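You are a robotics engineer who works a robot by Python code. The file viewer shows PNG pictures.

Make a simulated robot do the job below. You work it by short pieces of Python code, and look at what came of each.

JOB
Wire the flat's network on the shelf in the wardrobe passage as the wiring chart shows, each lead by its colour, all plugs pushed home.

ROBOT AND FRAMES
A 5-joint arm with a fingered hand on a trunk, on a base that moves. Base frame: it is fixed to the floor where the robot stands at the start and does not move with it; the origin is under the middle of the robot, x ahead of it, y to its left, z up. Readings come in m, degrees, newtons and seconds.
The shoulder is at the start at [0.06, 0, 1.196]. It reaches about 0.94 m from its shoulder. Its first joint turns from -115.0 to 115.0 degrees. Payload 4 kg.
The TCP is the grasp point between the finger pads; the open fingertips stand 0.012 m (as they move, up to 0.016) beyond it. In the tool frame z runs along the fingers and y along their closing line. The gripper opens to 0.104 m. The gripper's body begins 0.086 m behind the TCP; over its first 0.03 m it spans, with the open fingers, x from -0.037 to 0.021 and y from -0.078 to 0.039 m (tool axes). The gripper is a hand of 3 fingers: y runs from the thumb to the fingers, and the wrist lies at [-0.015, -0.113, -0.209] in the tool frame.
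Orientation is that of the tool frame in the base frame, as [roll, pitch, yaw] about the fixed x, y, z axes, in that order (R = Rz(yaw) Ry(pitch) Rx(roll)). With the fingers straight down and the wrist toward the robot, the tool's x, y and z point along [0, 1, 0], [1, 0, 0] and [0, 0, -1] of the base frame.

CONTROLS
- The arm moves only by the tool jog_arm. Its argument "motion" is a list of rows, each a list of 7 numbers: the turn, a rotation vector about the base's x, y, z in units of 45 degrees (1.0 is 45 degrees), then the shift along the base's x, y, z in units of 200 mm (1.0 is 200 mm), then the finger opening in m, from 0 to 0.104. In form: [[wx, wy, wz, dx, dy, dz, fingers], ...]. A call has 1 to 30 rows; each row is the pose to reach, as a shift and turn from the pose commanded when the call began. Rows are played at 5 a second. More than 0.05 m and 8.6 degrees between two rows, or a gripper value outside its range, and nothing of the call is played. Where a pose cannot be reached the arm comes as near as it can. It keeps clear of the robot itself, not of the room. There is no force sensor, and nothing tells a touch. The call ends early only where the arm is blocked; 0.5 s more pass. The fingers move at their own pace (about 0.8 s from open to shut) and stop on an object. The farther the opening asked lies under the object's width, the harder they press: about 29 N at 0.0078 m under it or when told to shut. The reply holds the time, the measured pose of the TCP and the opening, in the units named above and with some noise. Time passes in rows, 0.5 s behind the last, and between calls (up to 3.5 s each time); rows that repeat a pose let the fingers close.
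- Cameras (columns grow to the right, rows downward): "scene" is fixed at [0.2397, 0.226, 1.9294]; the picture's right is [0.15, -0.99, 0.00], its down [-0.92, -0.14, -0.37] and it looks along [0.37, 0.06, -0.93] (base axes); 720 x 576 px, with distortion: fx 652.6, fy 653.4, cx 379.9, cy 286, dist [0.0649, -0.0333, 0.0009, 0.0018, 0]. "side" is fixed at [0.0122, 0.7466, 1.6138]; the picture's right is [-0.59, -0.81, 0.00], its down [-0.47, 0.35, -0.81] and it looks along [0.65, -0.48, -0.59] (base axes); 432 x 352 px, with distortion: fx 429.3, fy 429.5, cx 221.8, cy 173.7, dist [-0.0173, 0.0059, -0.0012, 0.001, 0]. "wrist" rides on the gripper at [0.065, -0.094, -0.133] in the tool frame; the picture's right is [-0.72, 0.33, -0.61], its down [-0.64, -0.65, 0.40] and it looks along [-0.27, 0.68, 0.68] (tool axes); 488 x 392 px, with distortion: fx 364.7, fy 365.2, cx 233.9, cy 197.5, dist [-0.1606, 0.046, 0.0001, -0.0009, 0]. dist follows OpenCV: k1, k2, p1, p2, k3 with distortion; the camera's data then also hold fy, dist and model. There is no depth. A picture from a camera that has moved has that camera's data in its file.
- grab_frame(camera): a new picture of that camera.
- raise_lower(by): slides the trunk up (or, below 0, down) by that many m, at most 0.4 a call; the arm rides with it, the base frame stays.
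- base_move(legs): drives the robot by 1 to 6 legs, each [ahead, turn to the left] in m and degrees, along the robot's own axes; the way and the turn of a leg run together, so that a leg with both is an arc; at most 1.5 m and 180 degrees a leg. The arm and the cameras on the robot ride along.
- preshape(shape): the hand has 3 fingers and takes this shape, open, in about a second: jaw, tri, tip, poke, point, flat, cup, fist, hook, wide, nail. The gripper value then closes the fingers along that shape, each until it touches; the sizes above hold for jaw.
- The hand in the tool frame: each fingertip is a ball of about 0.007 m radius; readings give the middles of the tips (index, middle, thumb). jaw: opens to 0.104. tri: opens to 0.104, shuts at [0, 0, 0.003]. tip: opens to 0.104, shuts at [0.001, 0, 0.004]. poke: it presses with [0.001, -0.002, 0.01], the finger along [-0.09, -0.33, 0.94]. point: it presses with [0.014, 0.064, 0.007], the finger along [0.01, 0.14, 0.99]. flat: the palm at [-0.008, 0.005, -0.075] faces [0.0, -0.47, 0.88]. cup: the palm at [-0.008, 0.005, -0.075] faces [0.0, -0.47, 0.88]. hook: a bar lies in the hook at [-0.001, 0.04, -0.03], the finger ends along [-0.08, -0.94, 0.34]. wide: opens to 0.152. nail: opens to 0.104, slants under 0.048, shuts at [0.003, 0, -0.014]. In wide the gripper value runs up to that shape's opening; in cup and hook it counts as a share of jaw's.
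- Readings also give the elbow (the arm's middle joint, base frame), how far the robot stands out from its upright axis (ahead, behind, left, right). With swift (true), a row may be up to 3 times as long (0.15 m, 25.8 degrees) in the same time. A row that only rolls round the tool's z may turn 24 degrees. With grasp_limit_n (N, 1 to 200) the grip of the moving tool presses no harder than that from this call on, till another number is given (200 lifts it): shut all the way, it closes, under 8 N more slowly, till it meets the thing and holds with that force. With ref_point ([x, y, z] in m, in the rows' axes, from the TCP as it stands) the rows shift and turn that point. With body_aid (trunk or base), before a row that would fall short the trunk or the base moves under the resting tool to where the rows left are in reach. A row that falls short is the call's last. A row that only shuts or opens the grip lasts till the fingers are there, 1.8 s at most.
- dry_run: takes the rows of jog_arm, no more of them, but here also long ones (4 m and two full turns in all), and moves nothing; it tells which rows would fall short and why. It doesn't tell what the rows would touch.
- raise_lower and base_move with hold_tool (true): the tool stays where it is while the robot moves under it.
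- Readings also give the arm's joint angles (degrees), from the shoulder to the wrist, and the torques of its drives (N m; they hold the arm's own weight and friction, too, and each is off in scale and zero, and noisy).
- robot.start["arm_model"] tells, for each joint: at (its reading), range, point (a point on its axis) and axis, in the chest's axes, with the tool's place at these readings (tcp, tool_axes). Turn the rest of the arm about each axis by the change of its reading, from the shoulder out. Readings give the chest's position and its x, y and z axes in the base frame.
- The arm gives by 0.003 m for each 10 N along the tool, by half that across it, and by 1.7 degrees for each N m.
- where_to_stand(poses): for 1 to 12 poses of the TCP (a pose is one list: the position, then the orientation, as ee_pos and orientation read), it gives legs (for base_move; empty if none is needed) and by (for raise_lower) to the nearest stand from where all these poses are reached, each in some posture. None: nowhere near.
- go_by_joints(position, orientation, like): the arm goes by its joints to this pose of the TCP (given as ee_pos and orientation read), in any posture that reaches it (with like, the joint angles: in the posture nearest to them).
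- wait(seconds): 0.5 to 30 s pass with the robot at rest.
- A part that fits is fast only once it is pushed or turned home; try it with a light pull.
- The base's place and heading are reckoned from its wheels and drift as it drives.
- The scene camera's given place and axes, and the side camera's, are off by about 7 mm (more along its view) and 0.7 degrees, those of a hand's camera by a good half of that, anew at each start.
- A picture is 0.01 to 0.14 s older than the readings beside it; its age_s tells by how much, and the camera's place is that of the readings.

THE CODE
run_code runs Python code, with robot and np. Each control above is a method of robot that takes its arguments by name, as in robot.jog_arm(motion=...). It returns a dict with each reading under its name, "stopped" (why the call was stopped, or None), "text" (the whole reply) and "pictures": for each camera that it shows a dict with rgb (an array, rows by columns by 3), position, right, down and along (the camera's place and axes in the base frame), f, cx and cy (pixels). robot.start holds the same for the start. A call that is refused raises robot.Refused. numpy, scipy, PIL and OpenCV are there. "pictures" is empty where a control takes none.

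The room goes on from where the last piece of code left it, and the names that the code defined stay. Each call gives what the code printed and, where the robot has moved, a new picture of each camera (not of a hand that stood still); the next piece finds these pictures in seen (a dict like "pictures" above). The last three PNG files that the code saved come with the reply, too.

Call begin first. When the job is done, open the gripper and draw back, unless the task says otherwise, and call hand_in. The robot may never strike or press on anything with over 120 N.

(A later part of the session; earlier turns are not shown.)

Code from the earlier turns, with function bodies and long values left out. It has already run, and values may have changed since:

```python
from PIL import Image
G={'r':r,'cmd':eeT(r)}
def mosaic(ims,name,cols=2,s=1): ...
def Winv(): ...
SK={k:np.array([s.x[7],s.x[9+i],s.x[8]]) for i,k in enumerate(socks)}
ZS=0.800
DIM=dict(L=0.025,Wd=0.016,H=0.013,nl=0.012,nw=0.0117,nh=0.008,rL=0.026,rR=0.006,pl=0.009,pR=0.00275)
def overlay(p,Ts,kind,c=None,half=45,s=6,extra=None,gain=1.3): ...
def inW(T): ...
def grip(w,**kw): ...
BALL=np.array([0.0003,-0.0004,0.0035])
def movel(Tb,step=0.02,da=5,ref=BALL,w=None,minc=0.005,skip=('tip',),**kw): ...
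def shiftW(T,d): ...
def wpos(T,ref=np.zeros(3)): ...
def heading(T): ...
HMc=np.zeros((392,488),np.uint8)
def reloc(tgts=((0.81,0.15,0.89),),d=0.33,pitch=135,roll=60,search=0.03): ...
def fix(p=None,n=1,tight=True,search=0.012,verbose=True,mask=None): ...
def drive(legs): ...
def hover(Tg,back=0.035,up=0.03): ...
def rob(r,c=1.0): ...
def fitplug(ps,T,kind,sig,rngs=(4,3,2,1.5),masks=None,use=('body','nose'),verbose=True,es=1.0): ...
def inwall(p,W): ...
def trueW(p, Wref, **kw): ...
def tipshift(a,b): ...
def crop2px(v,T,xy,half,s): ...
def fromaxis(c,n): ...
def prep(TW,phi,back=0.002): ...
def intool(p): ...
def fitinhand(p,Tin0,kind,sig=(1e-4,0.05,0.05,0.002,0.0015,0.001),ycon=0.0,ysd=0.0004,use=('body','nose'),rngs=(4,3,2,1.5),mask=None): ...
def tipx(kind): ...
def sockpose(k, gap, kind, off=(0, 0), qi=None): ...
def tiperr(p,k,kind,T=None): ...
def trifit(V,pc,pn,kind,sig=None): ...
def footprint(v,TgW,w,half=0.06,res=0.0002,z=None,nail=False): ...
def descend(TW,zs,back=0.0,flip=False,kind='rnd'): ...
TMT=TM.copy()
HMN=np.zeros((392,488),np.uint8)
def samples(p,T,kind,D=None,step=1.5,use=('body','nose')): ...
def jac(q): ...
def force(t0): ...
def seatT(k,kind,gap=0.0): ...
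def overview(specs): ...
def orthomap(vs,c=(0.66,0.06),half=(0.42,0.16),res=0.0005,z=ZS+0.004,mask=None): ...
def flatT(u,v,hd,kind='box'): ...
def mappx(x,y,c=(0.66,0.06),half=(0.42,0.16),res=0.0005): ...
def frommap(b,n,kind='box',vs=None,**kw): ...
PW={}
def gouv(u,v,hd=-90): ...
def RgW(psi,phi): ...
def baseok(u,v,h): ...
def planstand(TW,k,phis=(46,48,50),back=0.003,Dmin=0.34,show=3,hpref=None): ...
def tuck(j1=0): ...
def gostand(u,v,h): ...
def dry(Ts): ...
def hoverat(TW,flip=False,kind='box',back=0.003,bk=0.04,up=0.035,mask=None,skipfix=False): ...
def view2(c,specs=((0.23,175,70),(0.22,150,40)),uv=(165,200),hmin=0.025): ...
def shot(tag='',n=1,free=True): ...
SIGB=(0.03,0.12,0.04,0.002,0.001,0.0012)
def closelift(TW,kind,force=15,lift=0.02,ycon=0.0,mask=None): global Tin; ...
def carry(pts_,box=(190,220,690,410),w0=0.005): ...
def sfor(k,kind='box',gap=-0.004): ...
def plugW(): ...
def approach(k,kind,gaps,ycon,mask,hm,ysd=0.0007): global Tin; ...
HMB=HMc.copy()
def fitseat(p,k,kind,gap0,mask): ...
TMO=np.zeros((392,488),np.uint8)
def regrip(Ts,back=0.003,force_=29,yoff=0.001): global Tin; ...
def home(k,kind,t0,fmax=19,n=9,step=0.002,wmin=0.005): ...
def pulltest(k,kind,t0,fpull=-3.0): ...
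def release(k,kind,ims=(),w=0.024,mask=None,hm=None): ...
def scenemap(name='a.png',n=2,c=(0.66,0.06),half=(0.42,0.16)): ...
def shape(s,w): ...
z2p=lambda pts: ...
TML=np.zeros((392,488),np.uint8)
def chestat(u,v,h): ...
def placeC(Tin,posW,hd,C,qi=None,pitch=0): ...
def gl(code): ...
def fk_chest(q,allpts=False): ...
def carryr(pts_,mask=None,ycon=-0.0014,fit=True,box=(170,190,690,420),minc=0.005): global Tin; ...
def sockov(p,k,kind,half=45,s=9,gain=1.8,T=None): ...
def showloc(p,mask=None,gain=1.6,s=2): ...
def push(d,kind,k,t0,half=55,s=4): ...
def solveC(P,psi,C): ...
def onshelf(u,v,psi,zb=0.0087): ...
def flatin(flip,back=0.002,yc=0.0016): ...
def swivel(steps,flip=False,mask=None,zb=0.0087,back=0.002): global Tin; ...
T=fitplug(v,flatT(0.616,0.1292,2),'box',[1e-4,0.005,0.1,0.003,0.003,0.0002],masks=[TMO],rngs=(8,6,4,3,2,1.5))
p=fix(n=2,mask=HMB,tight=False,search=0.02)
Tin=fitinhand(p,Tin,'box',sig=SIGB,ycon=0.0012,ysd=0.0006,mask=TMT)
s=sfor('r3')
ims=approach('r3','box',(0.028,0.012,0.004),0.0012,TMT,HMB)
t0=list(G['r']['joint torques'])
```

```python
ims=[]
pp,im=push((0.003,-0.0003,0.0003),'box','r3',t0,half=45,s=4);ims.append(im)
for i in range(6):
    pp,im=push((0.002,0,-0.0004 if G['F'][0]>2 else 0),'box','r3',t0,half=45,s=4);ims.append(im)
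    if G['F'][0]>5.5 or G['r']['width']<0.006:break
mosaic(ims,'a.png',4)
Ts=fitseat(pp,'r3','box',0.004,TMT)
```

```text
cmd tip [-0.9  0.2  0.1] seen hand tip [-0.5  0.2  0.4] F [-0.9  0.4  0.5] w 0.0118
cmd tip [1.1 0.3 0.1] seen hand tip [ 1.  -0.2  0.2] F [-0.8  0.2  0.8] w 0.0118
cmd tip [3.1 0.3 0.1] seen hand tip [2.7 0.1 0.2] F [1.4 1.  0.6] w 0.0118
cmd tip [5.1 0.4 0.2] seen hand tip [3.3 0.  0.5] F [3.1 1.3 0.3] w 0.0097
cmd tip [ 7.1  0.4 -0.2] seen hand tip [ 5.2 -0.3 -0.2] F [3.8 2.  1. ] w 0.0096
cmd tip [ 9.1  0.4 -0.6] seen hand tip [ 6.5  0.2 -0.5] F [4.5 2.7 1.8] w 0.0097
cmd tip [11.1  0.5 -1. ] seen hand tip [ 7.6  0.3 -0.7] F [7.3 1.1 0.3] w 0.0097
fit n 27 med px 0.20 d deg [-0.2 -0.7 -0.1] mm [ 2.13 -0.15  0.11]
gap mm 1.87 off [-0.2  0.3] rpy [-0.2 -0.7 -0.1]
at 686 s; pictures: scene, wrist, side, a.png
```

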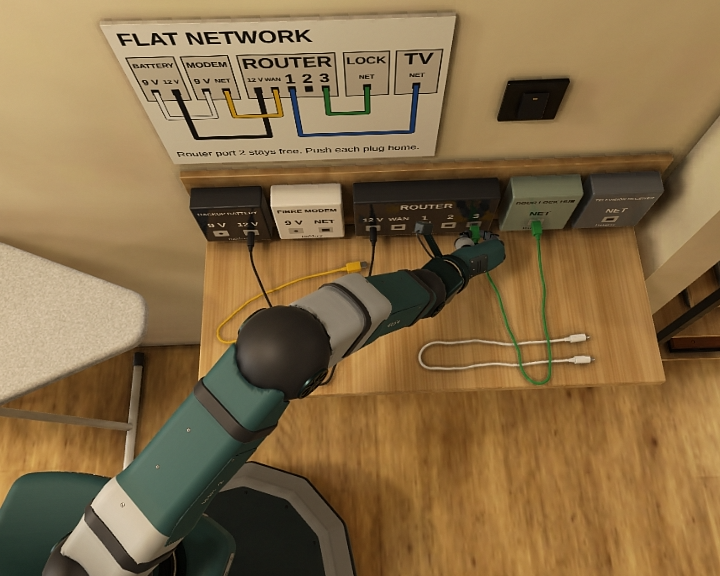

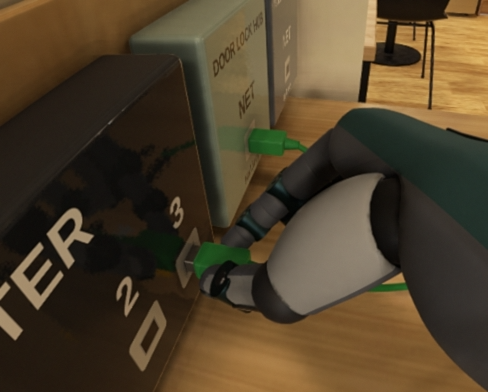

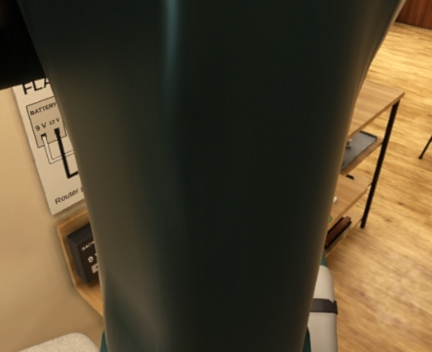

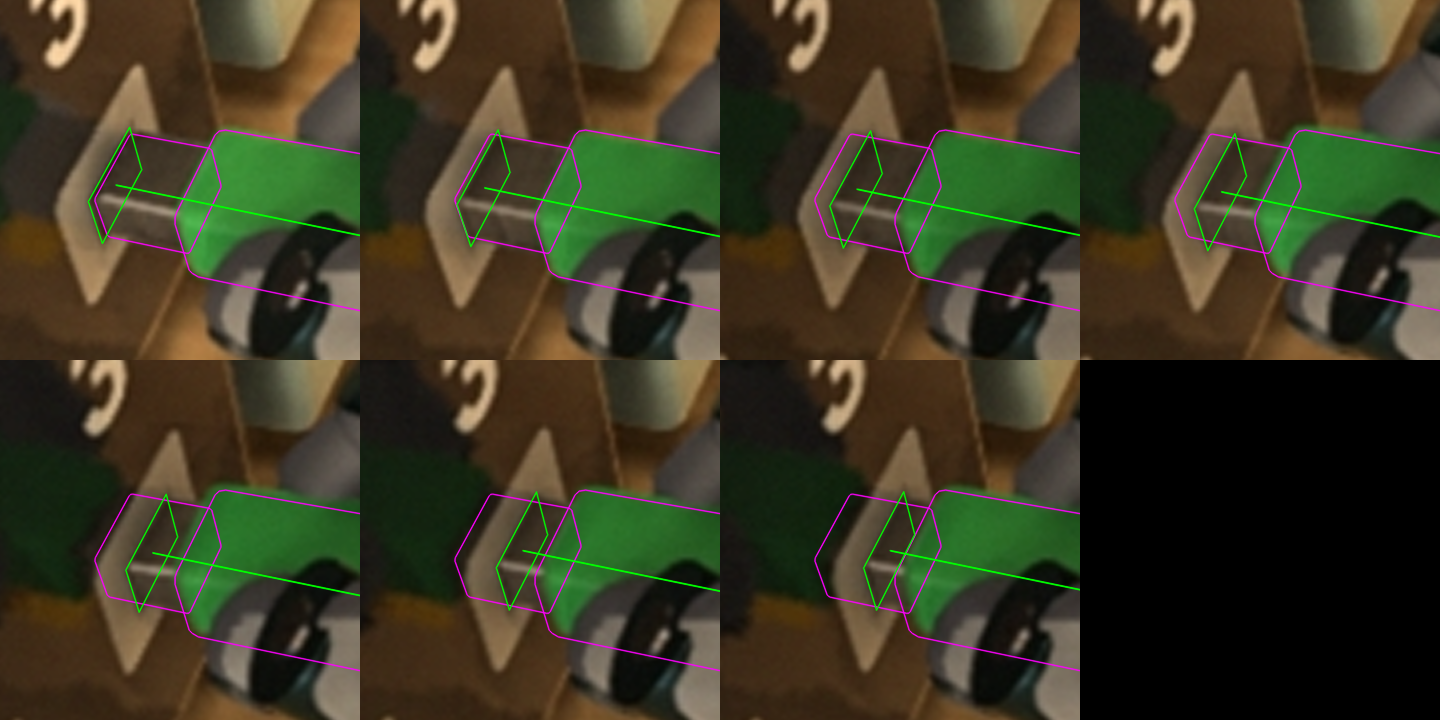

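```python
movel(shiftW(G['cmd'],(-0.003,0,0.0005)),step=0.003,minc=-0.02);print(force(t0))
grip(0.024);p=fix(shot('push',2),mask=HMB);Ts=fitseat(p,'r3','box',0.0047,TMO)
Image.fromarray(overlay(inwall(p,p['W']),Ts,'box',half=45,s=6,gain=1.7)).save('b.png')
gap=-((Ts@np.array([0.013,0,0,1]))[0]-SK['r3'][0])
if 0.002<gap<0.007:
    t0=regrip(seatT('r3','box',gap));home('r3','box',t0,fmax=16)
```

```text
[1.  3.8 3.6]
loc n 5 rms px 0.14 rot [-0.09 -0.02  0.04] shift mm [-0.5  0.  -0.1] 
fit n 60 med px 0.19 d deg [ 0.1  0.6 -0.2] mm [-0.48 -0.21  0.15]
gap mm 5.18 off [-0.3  0. ] rpy [ 0.1  0.6 -0.2]
loc n 7 rms px 0.12 rot [ 0.05 -0.02  0.04] shift mm [-0.  -0.2  0.6] 
ball-plug [-0.0031  0.0011 -0.0005]
w 0.0092 F [-1.   0.5  0. ]
cmd tip [8.8 0.  0. ] seen hand tip [ 7.6 -0.8  0.4] F [ 3.5 -0.3 -0.5] w 0.0093
cmd tip [10.8  0.1  0. ] seen hand tip [ 8.1 -0.5  0.6] F [6.  1.6 0.2] w 0.0093
cmd tip [12.8  0.1  0.1] seen hand tip [ 9.1 -0.6  0.6] F [9.  1.7 0.1] w 0.0093
cmd tip [14.8  0.2  0.1] seen hand tip [ 9.9 -0.6  0.7] F [10.7  1.8  0.4] w 0.0093
cmd tip [16.8  0.2  0.1] seen hand tip [13.  -0.1  0.5] F [9.2 0.8 0.9] w 0.0095
cmd tip [18.8  0.2  0.1] seen hand tip [13.6 -0.1 -0. ] F [10.9  1.3  1.3] w 0.0097
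cmd tip [20.8  0.3  0.1] seen hand tip [14.2 -0.1  0.1] F [14.1  2.4  2.6] w 0.0098
cmd tip [22.8  0.3  0.1] seen hand tip [15.6 -0.2  0.5] F [17.8 -0.5 -0.5] w 0.0097
at 699 s; pictures: scene, wrist, side, b.png, a.png
```

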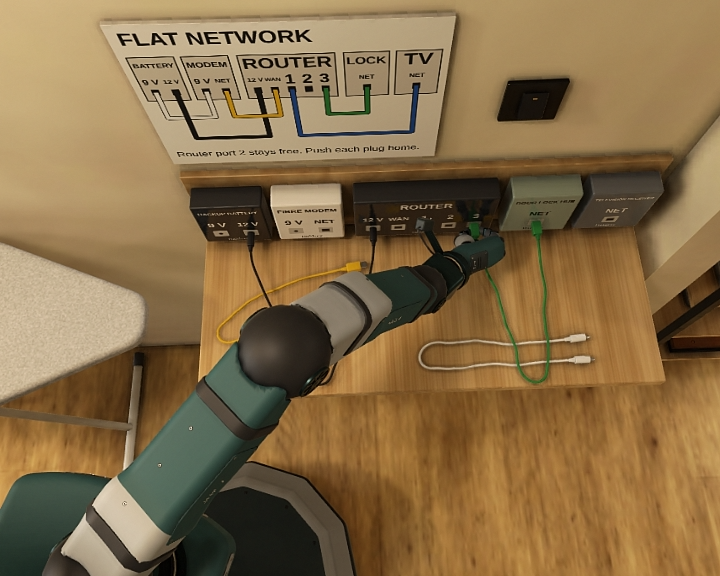

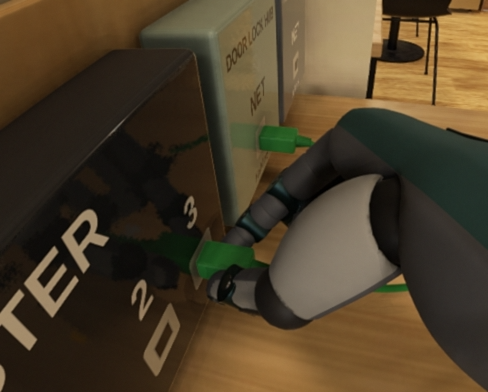

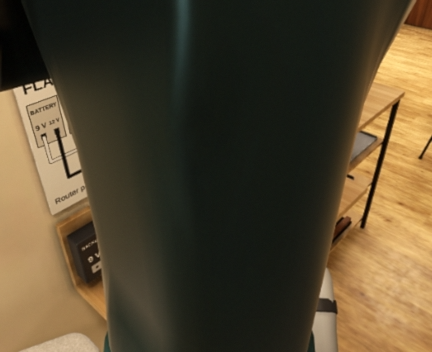

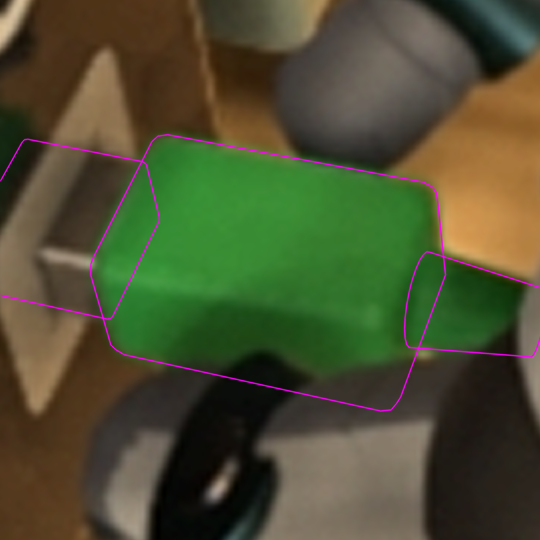

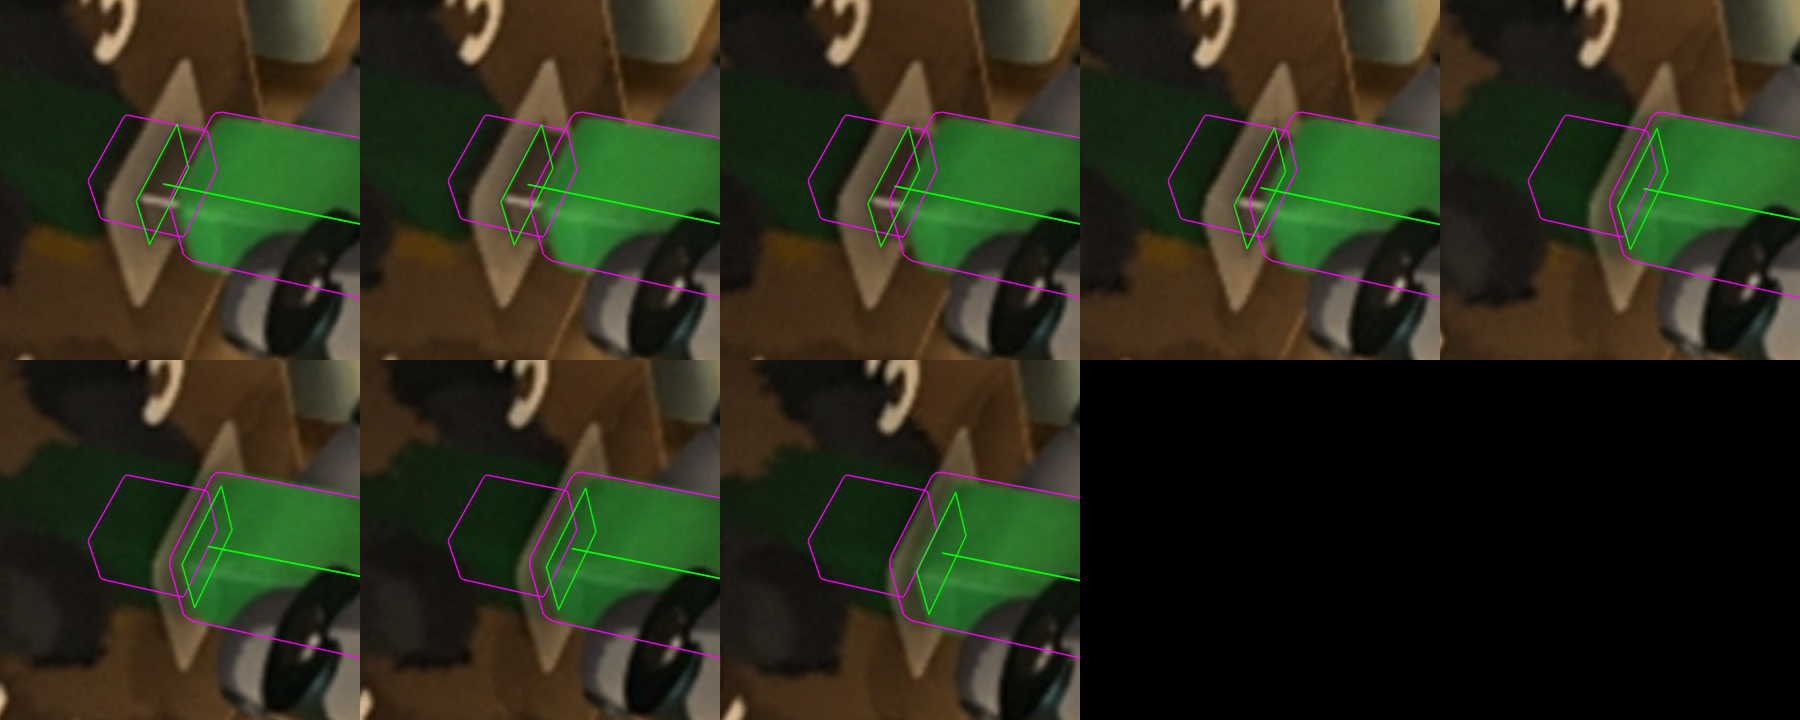

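```python
ims=pulltest('r3','box',t0);Ts=release('r3','box',ims)
movel(shiftW(G['cmd'],(-0.06,0.03,0.06)),minc=0.0);tuck(-50)
v=scenemap('b.png')
```

```text
cmd tip [14.8  0.2  0.1] seen hand tip [13.8 -0.3  0.3] F [ 2.6 -0.3 -0.1] w 0.0096
cmd tip [13.6  0.2  0.1] seen hand tip [13.6 -0.3  0.1] F [-1.   0.9  1.6] w 0.0096
cmd tip [12.4  0.1  0.1] seen hand tip [13.1 -0.1  0.2] F [-1.7  0.3 -0.4] w 0.0096
cmd tip [11.2  0.1  0. ] seen hand tip [12.8 -0.1 -0.1] F [-5.4  2.   0.8] w 0.0096
loc n 5 rms px 0.17 rot [0.2  0.09 0.  ] shift mm [ 1.  -1.  -0.2] 
fit n 61 med px 0.21 d deg [ 0.  -0.7 -0.1] mm [-0.24 -0.05  0.02]
gap mm 0.24 off [-0.1  0.2] rpy [ 0.  -0.7 -0.1]
at 717 s; pictures: scene, wrist, side, a.png, b.png
```

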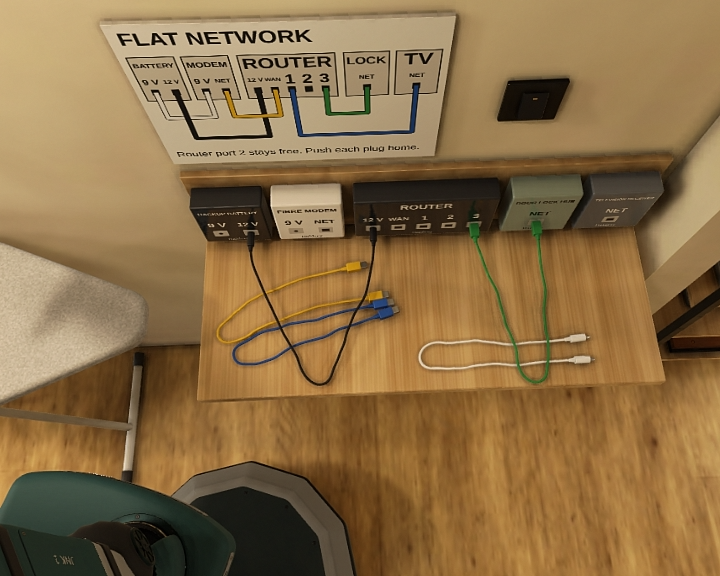

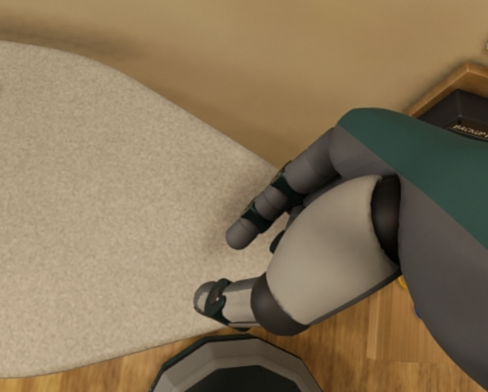

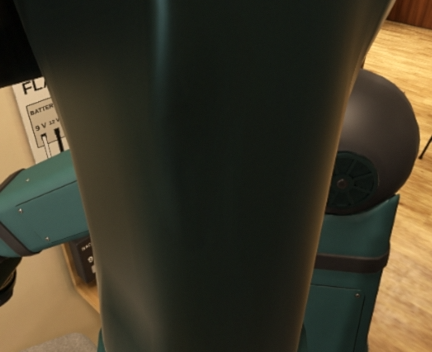

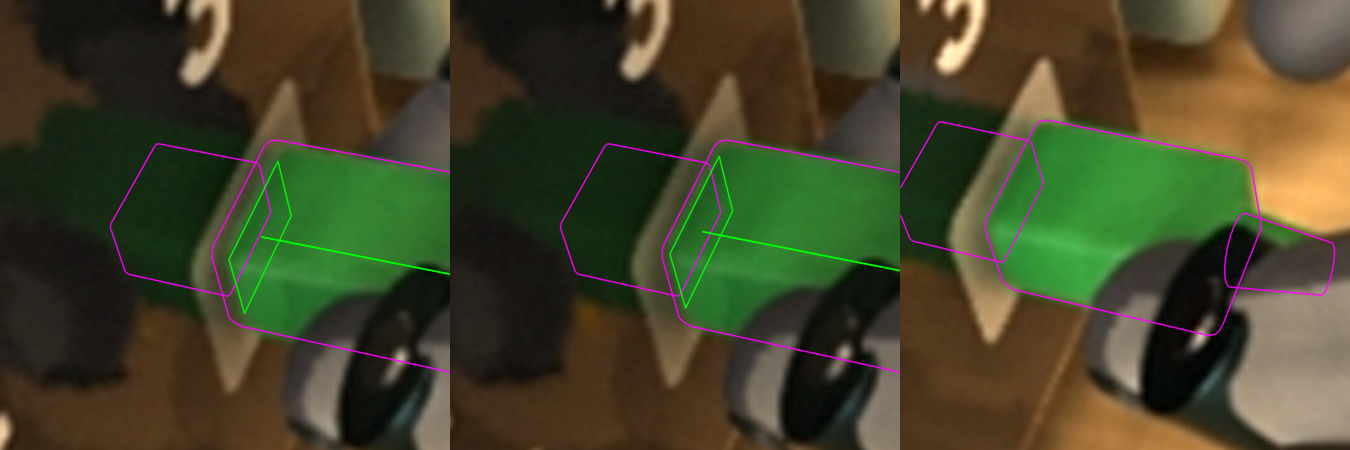

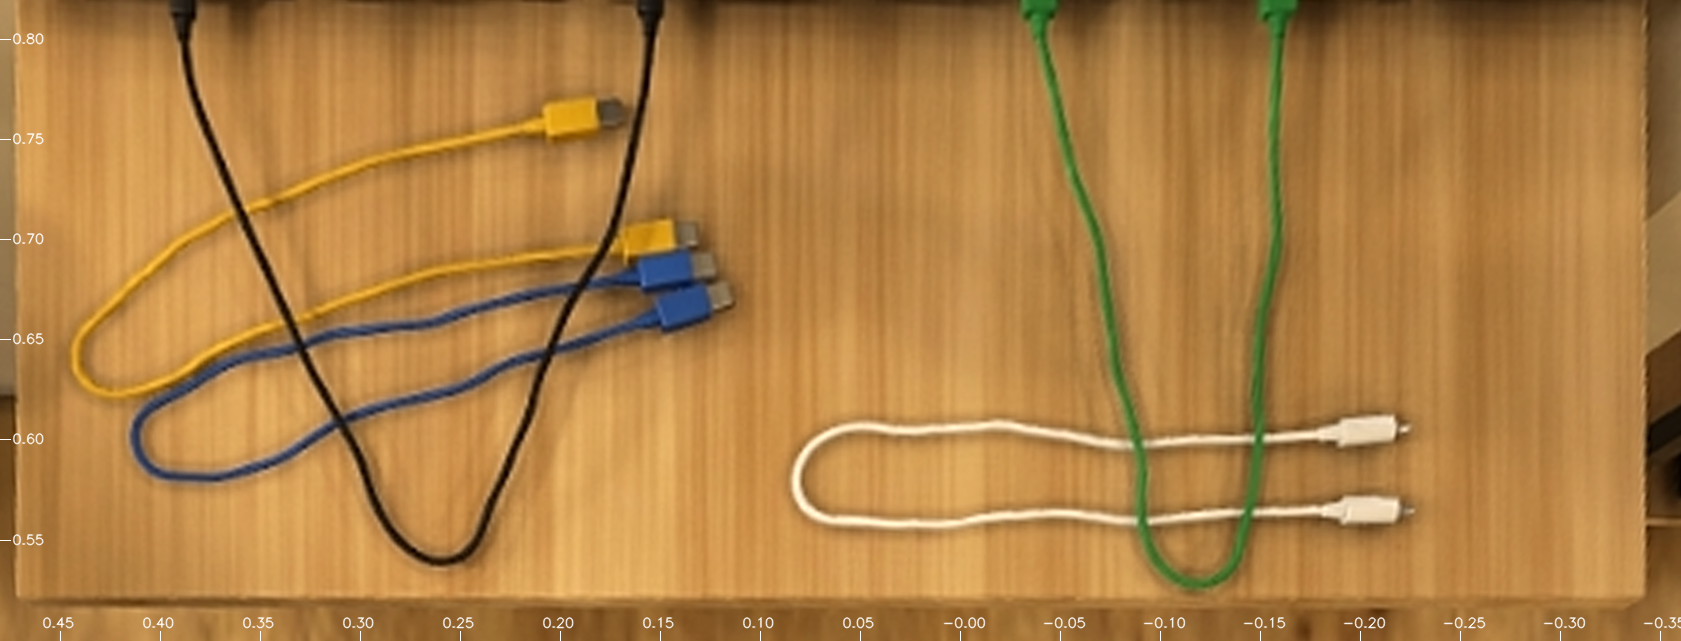

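```python
tuck(0);gouv(0.07,0.11,12)
ps=reloc(((0.81,0.1,0.89),(0.81,-0.15,0.89)))
V=view2((0.583,-0.2,0.806))
PW['w1']=fitplug(V,flatT(0.604,-0.203,-87,'rnd'),'rnd',[1e-4,0.01,0.1,.004,.004,.0005],masks=[HMc]*2,rngs=(8,6,4,3,2,1.5),use=('body',));print(inW(G['W']@PW['w1']))
PW['w2']=fitplug(V,flatT(0.564,-0.204,-88,'rnd'),'rnd',[1e-4,0.01,0.1,.004,.004,.0005],masks=[HMc]*2,rngs=(8,6,4,3,2,1.5),use=('body',));print(inW(G['W']@PW['w2']))
mosaic([overlay(v_,[PW['w2'],PW['w1']],'rnd',half=100,s=4,gain=1.1) for v_ in V],'a.png')
```

```text
turn -89.63195043994202 drive 0.41851949991276216
base [   0.0755    0.103  -107.6933]
base [ 0.0756  0.1031 10.4375]
loc n 32 rms px 0.24 rot [-0.24 -0.03  0.38] shift mm [9.1 1.  0.2] 
base [ 0.0666  0.1054 10.0378]
localize: too few 0 0
localize: too few 0 0
fit n 136 med px 0.47 d deg [ 0.  -0.1  2.3] mm [-0.05  0.15  0.6 ]
uvz [ 0.6041 -0.2029  0.8067] rpy [ -0.   -0.1 -84.7]
fit n 130 med px 0.43 d deg [-0.  -0.1 -1.8] mm [0.92 0.71 0.77]
uvz [ 0.5647 -0.2049  0.8069] rpy [  0.   -0.1 -89.8]
at 743 s; pictures: scene, wrist, side, a.png
```

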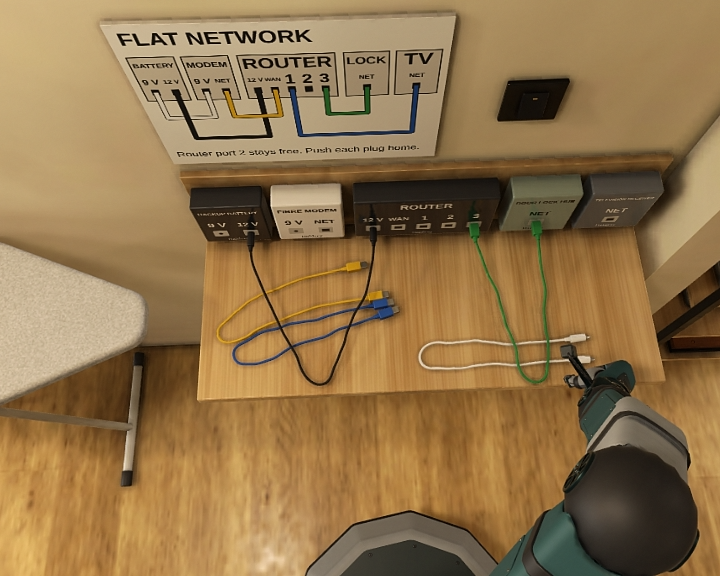

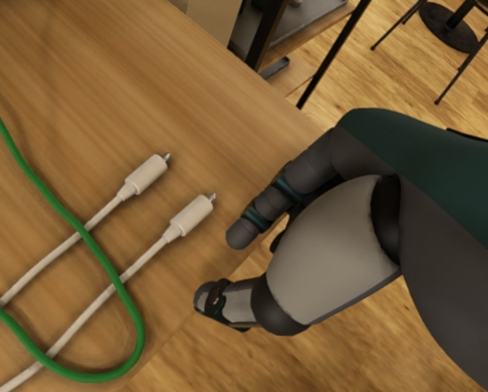

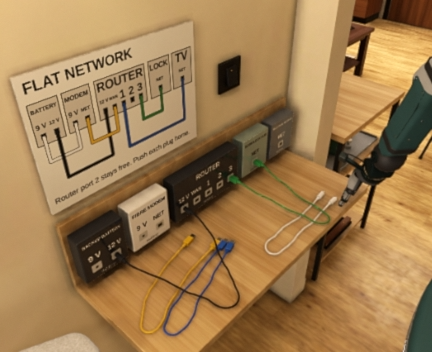

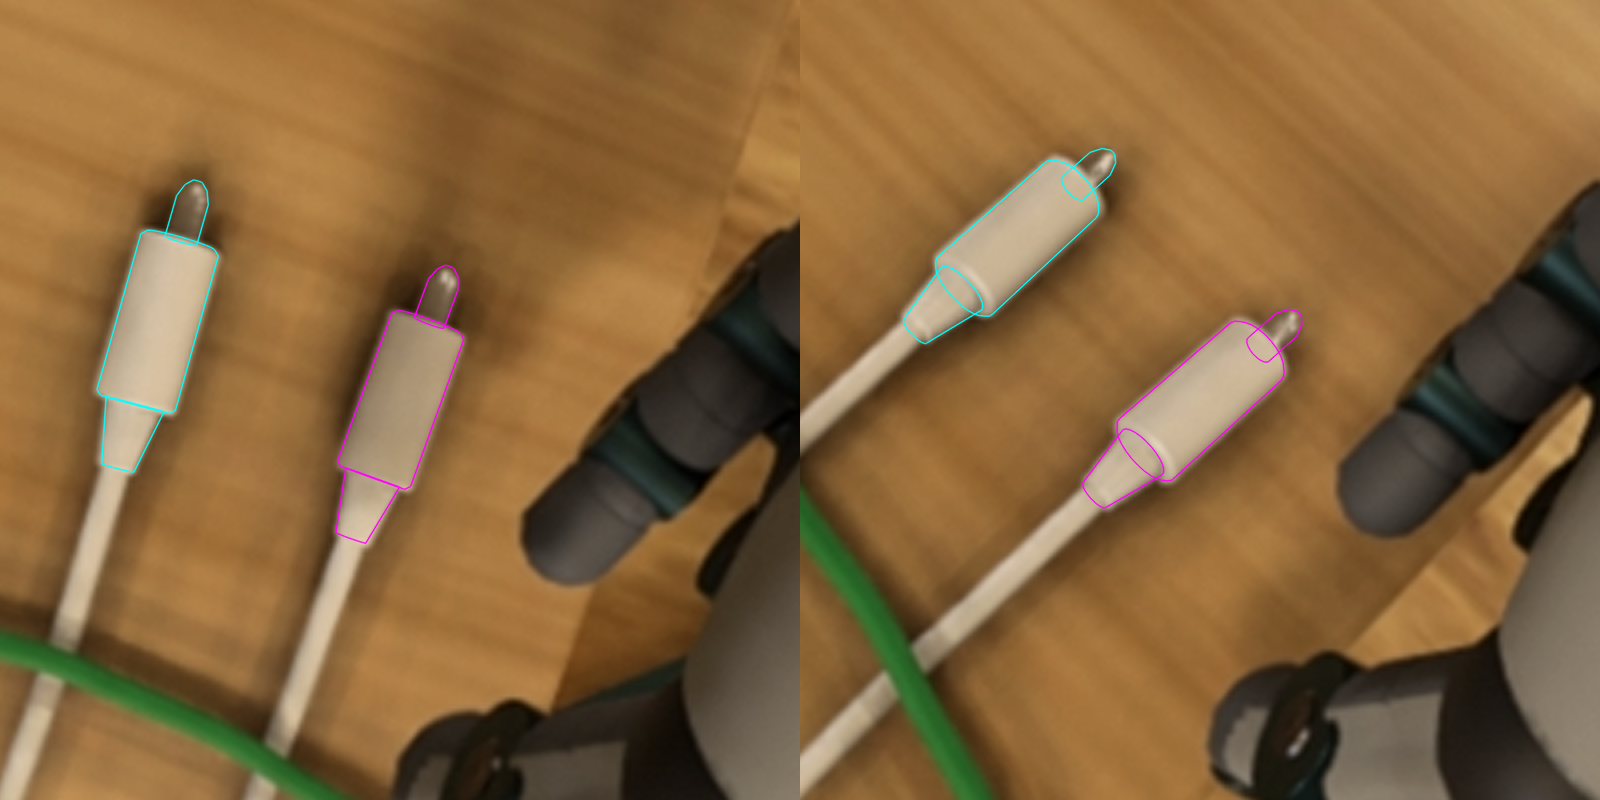

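```python
PW['w1']=hoverat(PW['w1'],True,'rnd',back=0.0)
ims=descend(PW['w1'],[0.03,0.016,0.0105],back=0.0,flip=True,kind='rnd');mosaic(ims,'b.png',3)
```

```text
phi -34.8092356853572
[ 44.8  43.8   0.  111.4   0.  -24.2 -51.2] (0.0393, 'tip-shelf')
localize: too few 0 0
fit n 88 med px 0.28 d deg [-0.  -0.  -0.6] mm [ 0.86 -0.67  0.06]
uvz [ 0.6036 -0.2039  0.8068] rpy [ -0.   -0.1 -85.3]
localize: too few 0 1
0.03 None [-0.64, -17.05, 0.28, -4.28, -0.06, -0.65, 0.05] [[-0.0005, 0.0193, 0.0044], [0.0, -0.0197, 0.003]]
localize: too few 0 1
0.016 None [-0.52, -17.92, 0.32, -4.08, 0.05, -0.72, 0.02] [[-0.0005, 0.0193, 0.0044], [0.0, -0.0197, 0.003]]
localize: too few 0 1
0.0105 None [-0.47, -17.94, 0.48, -4.26, 0.04, -0.71, 0.01] [[-0.0005, 0.0193, 0.0044], [0.0, -0.0197, 0.003]]
at 753 s; pictures: scene, wrist, side, a.png, b.png
```

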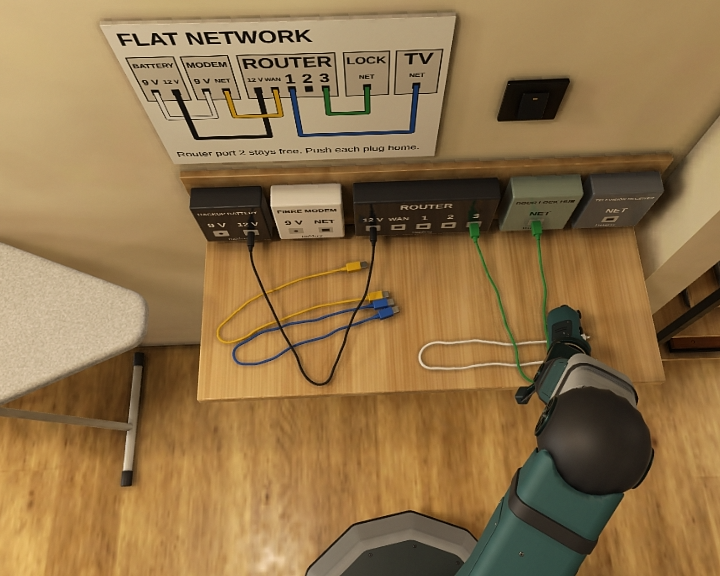

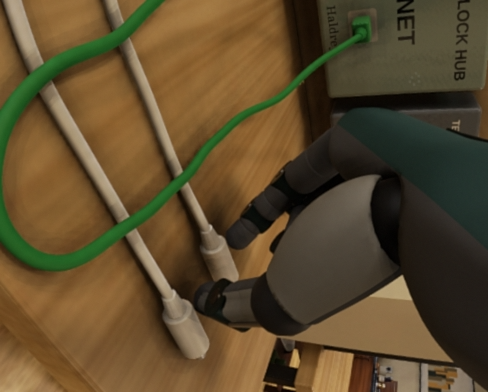

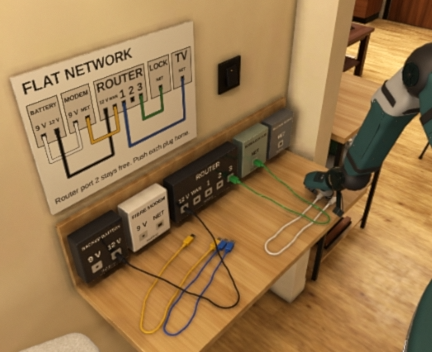

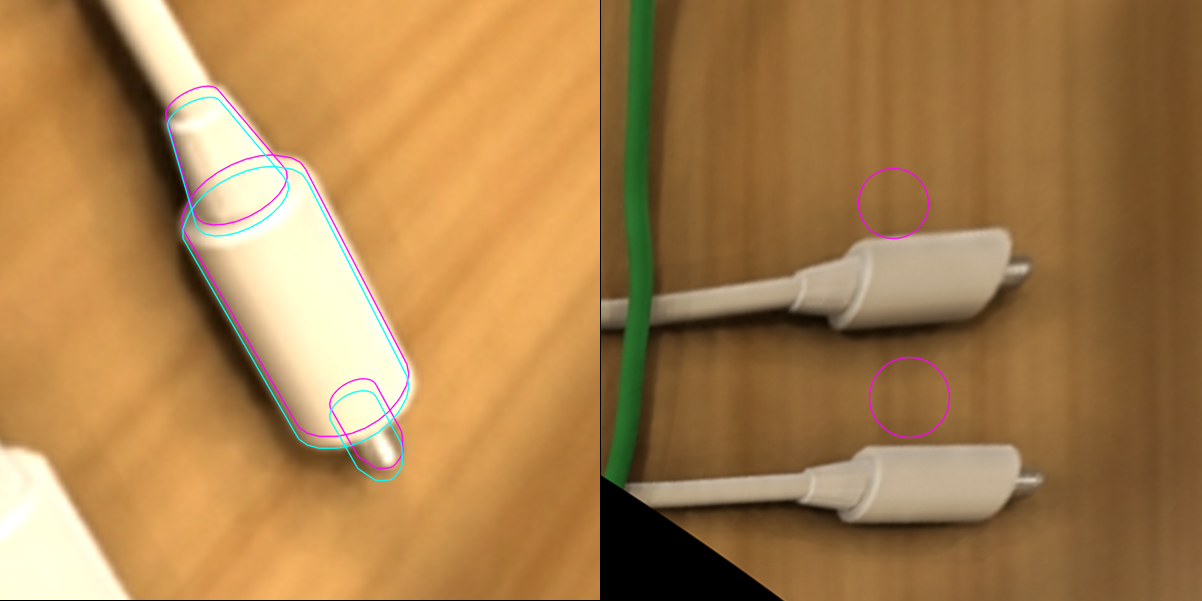

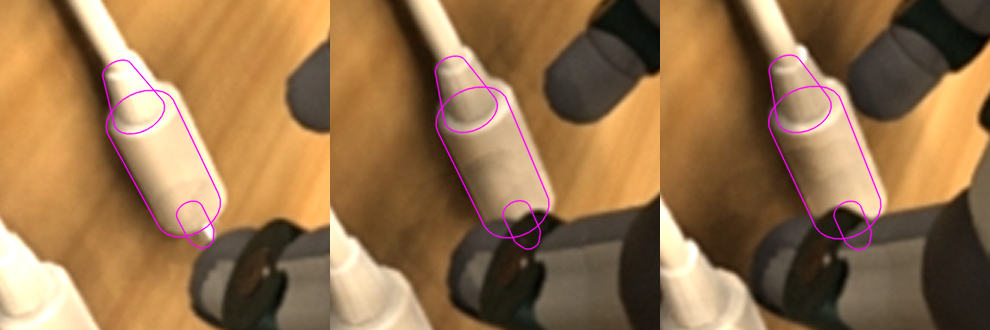

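```python
c0=wpos(G['cmd'],BALL);psi=heading(G['cmd'])
for du in(0.02,0.04,0.058):
    T,phi=onshelf(c0[0]+du,c0[1]+du*0.05,psi,0.0105);movel(T,step=0.006,minc=-0.02)
im1=shot('push')['rgb']
T,phi=onshelf(c0[0]+0.05,c0[1],psi,0.0105);movel(T,step=0.006,minc=-0.02)
movel(shiftW(G['cmd'],(0,0,0.06)),step=0.012,minc=-0.02)
shape('nail',0.023)
PW['w2']=hoverat(PW['w2'],True,'rnd',back=0.0,mask=HMN)
Image.fromarray(im1).save('b.png')
```

```text
phi -32.528280391504104
[ 48.6  43.5   0.  115.3   0.  -26.4 -48.9] (0.0255, 'tip-shelf')
loc n 6 rms px 0.08 rot [-0.04  0.02 -0.02] shift mm [-0.8 -1.5 -0.2] 
fit n 94 med px 0.49 d deg [-0.  -0.   0.6] mm [ 0.14 -0.12  0.06]
uvz [ 0.5646 -0.205   0.8069] rpy [  0.   -0.1 -89.3]
at 765 s; pictures: scene, wrist, side, a.png, b.png
```

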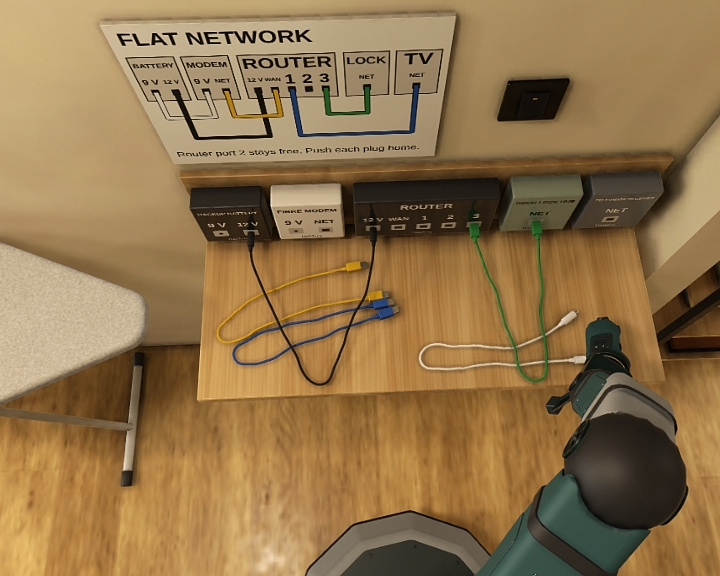

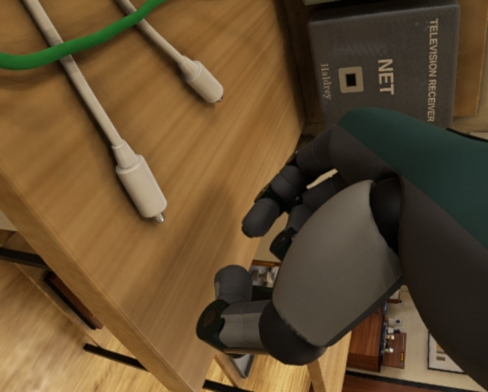

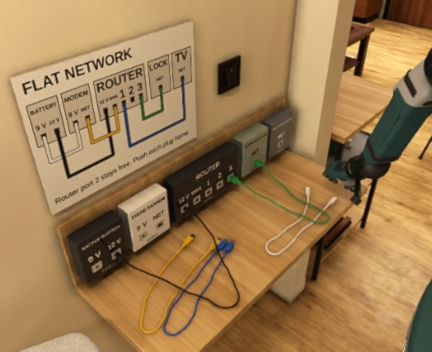

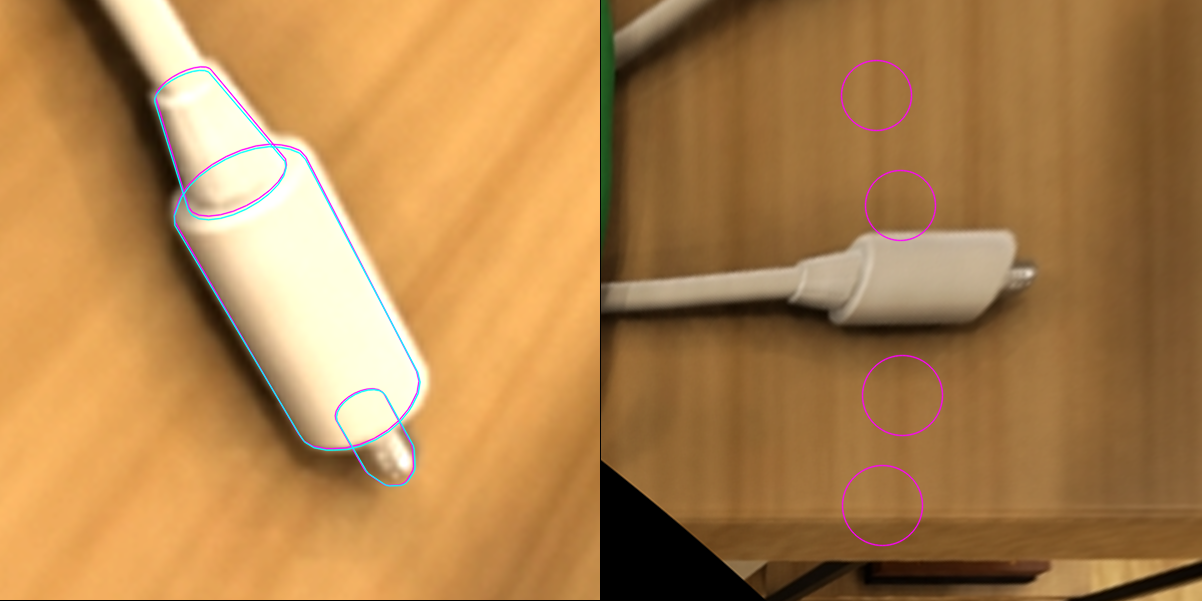

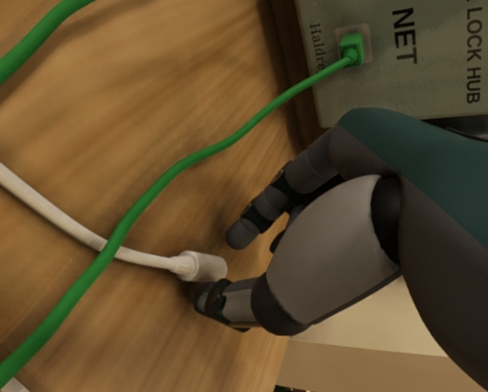

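```python
p=fix(n=2,mask=HMN);v=inwall(p,G['W'])
for rr in(0.0061,0.0064,0.0067):
    DIM['rR']=rr;T=flatT(0.5646,-0.205,-89.3,'rnd');T[2,3]=ZS+0.0063
    T=fitplug(v,T,'rnd',[1e-4,0.005,0.04,0.002,0.002,0.0001],masks=[HMN],use=('body',),rngs=(4,3,2,1.5));print(rr,inW(G['W']@T))
DIM['rR']=0.0066;T=fitplug(v,T,'rnd',[1e-4,0.005,0.04,0.002,0.002,0.0001],masks=[HMN],use=('body',),rngs=(3,2,1.5));PW['w2']=T;print(inW(G['W']@T))
ims=[overlay(v,T,'rnd',half=55,s=3,gain=1.0)]+descend(T,[0.03,0.016,0.010,0.0075],back=0.001,flip=True,kind='rnd');mosaic(ims,'a.png',5)
```

```text
loc n 6 rms px 0.08 rot [-0.02  0.01 -0.  ] shift mm [ 0.   0.1 -0.1] 
fit n 93 med px 0.10 d deg [-0.  -0.   0.2] mm [0.6  0.47 0.01]
0.0061 uvz [ 0.5651 -0.2056  0.8063] rpy [ -0.   -0.  -89.1]
fit n 96 med px 0.45 d deg [-0.  -0.  -0.1] mm [0.73 1.02 0.04]
0.0064 uvz [ 0.5656 -0.2057  0.8063] rpy [  0.   -0.  -89.4]
fit n 99 med px 0.22 d deg [ 0.  -0.   0.1] mm [ 0.52  1.12 -0.01]
0.0067 uvz [ 0.5657 -0.2055  0.8063] rpy [ -0.   -0.  -89.2]
fit n 98 med px 0.08 d deg [-0.  -0.  -0.1] mm [ 0.08 -0.02  0.01]
uvz [ 0.5657 -0.2056  0.8063] rpy [  0.   -0.1 -89.3]
localize: too few 0 1
0.03 None [-0.32, -16.78, 0.3, -3.77, 0.0, -0.71, 0.0] [[0.0031, 0.0194, -0.0135], [0.0029, -0.0187, -0.0149]]
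localize: too few 0 1
0.016 None [-0.43, -17.21, 0.08, -3.55, -0.03, -0.71, 0.02] [[0.0031, 0.0194, -0.0135], [0.0029, -0.0187, -0.0149]]
localize: too few 0 1
0.01 None [-0.4, -17.5, 0.48, -3.57, -0.03, -0.72, 0.04] [[0.0031, 0.0194, -0.0135], [0.0029, -0.0187, -0.0149]]
localize: too few 0 1
0.0075 None [-1.15, -15.79, 0.24, -2.51, 0.08, -0.3, 0.1] [[0.0022, 0.018, -0.0137], [0.0029, -0.0187, -0.0149]]
at 771 s; pictures: scene, wrist, side, a.png
```

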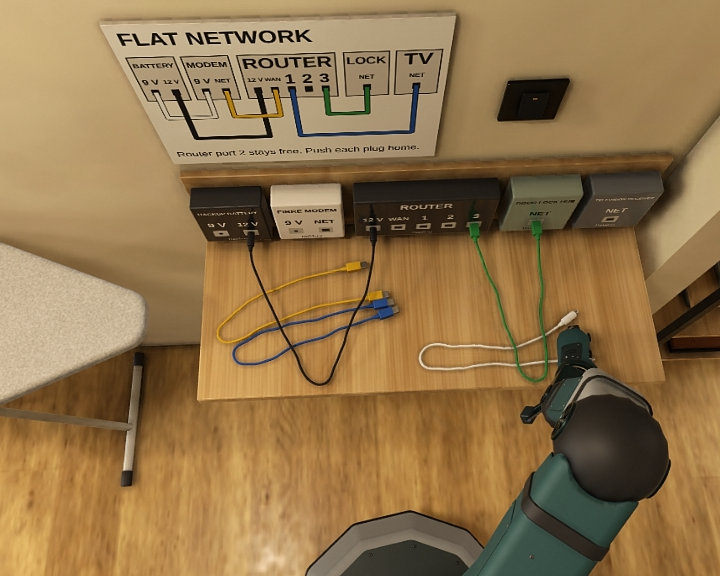

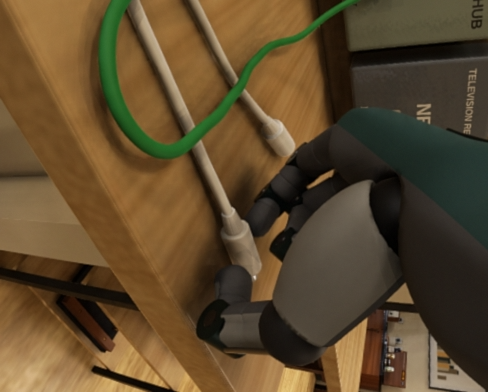

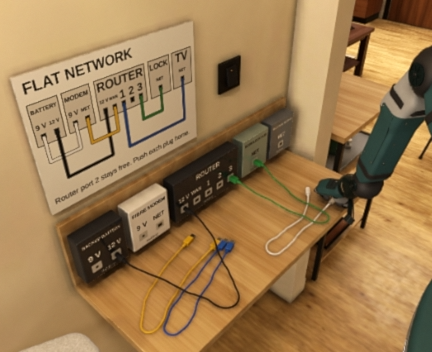

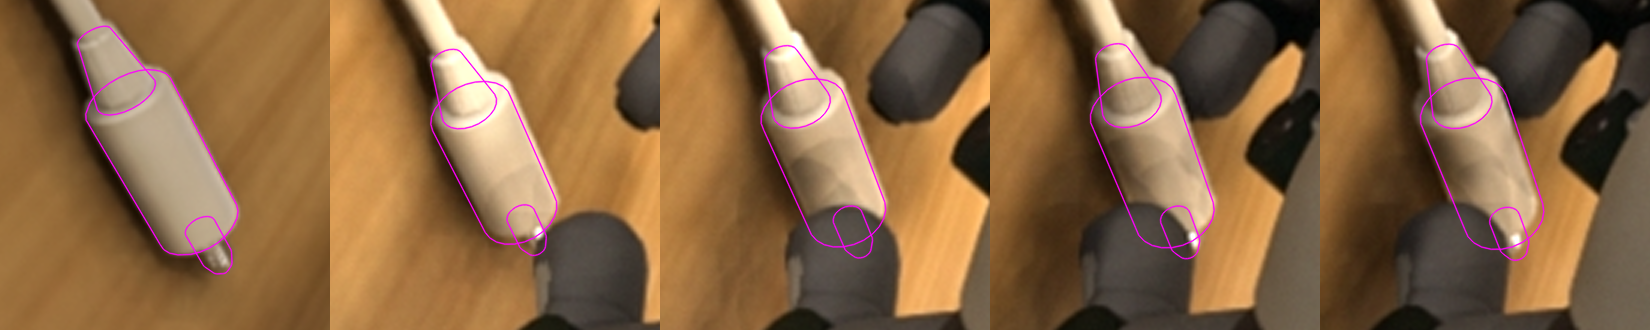

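```python
def closeliftL(TW,lift=0.012):
    global Tin
    Tin=np.linalg.inv(Winv()@G['cmd'])@TW;Tin0=Tin.copy()
    grip(0.0,grasp_limit_n=5);print(G['r']['width'],G['r']['fingertips'][::2])
    movel(shiftW(G['cmd'],(0,0,lift)),step=0.006,minc=-0.02);p1=shot('push');print(G['r']['width'],G['r']['fingertips'][::2])
    grip(0.0,grasp_limit_n=14);p2=shot('push',2);print(G['r']['width'],G['r']['fingertips'][::2])
    Tin=fitinhand(p2,Tin,'rnd',sig=(1e-4,0.25,0.02,0.003,0.001,0.002),ycon=-0.0014,ysd=0.0005,use=('body',),rngs=(6,4,3,2,1.5),mask=TML)
    mosaic([overlay(intool(p1),[Tin0],'rnd',half=45,s=7,gain=1.3),overlay(intool(p2),[Tin],'rnd',half=45,s=7,gain=1.3)],'a.png')
closeliftL(PW['w2']);print(inW(G['cmd']@Tin))
```

```text
0.0156 [[0.0023, 0.0137, -0.0141], [0.0019, -0.0144, -0.0144]]
0.008 [[0.0042, 0.0088, -0.0124], [0.0031, -0.0164, -0.0146]]
0.0062 [[0.0027, 0.0084, -0.0136], [0.0029, -0.0149, -0.0143]]
inhand n 57 med 0.42 d deg [-0.  -2.1 -0. ] mm [-2.2  -0.84 -0.9 ] | centre [  4.4  -1.1 -13.2] axis [-0.857 -0.     0.516] phi_rel 149.0
uvz [ 0.5648 -0.2034  0.8174] rpy [ -0.   -2.2 -89.3]
at 775 s; pictures: scene, wrist, side, a.png
```

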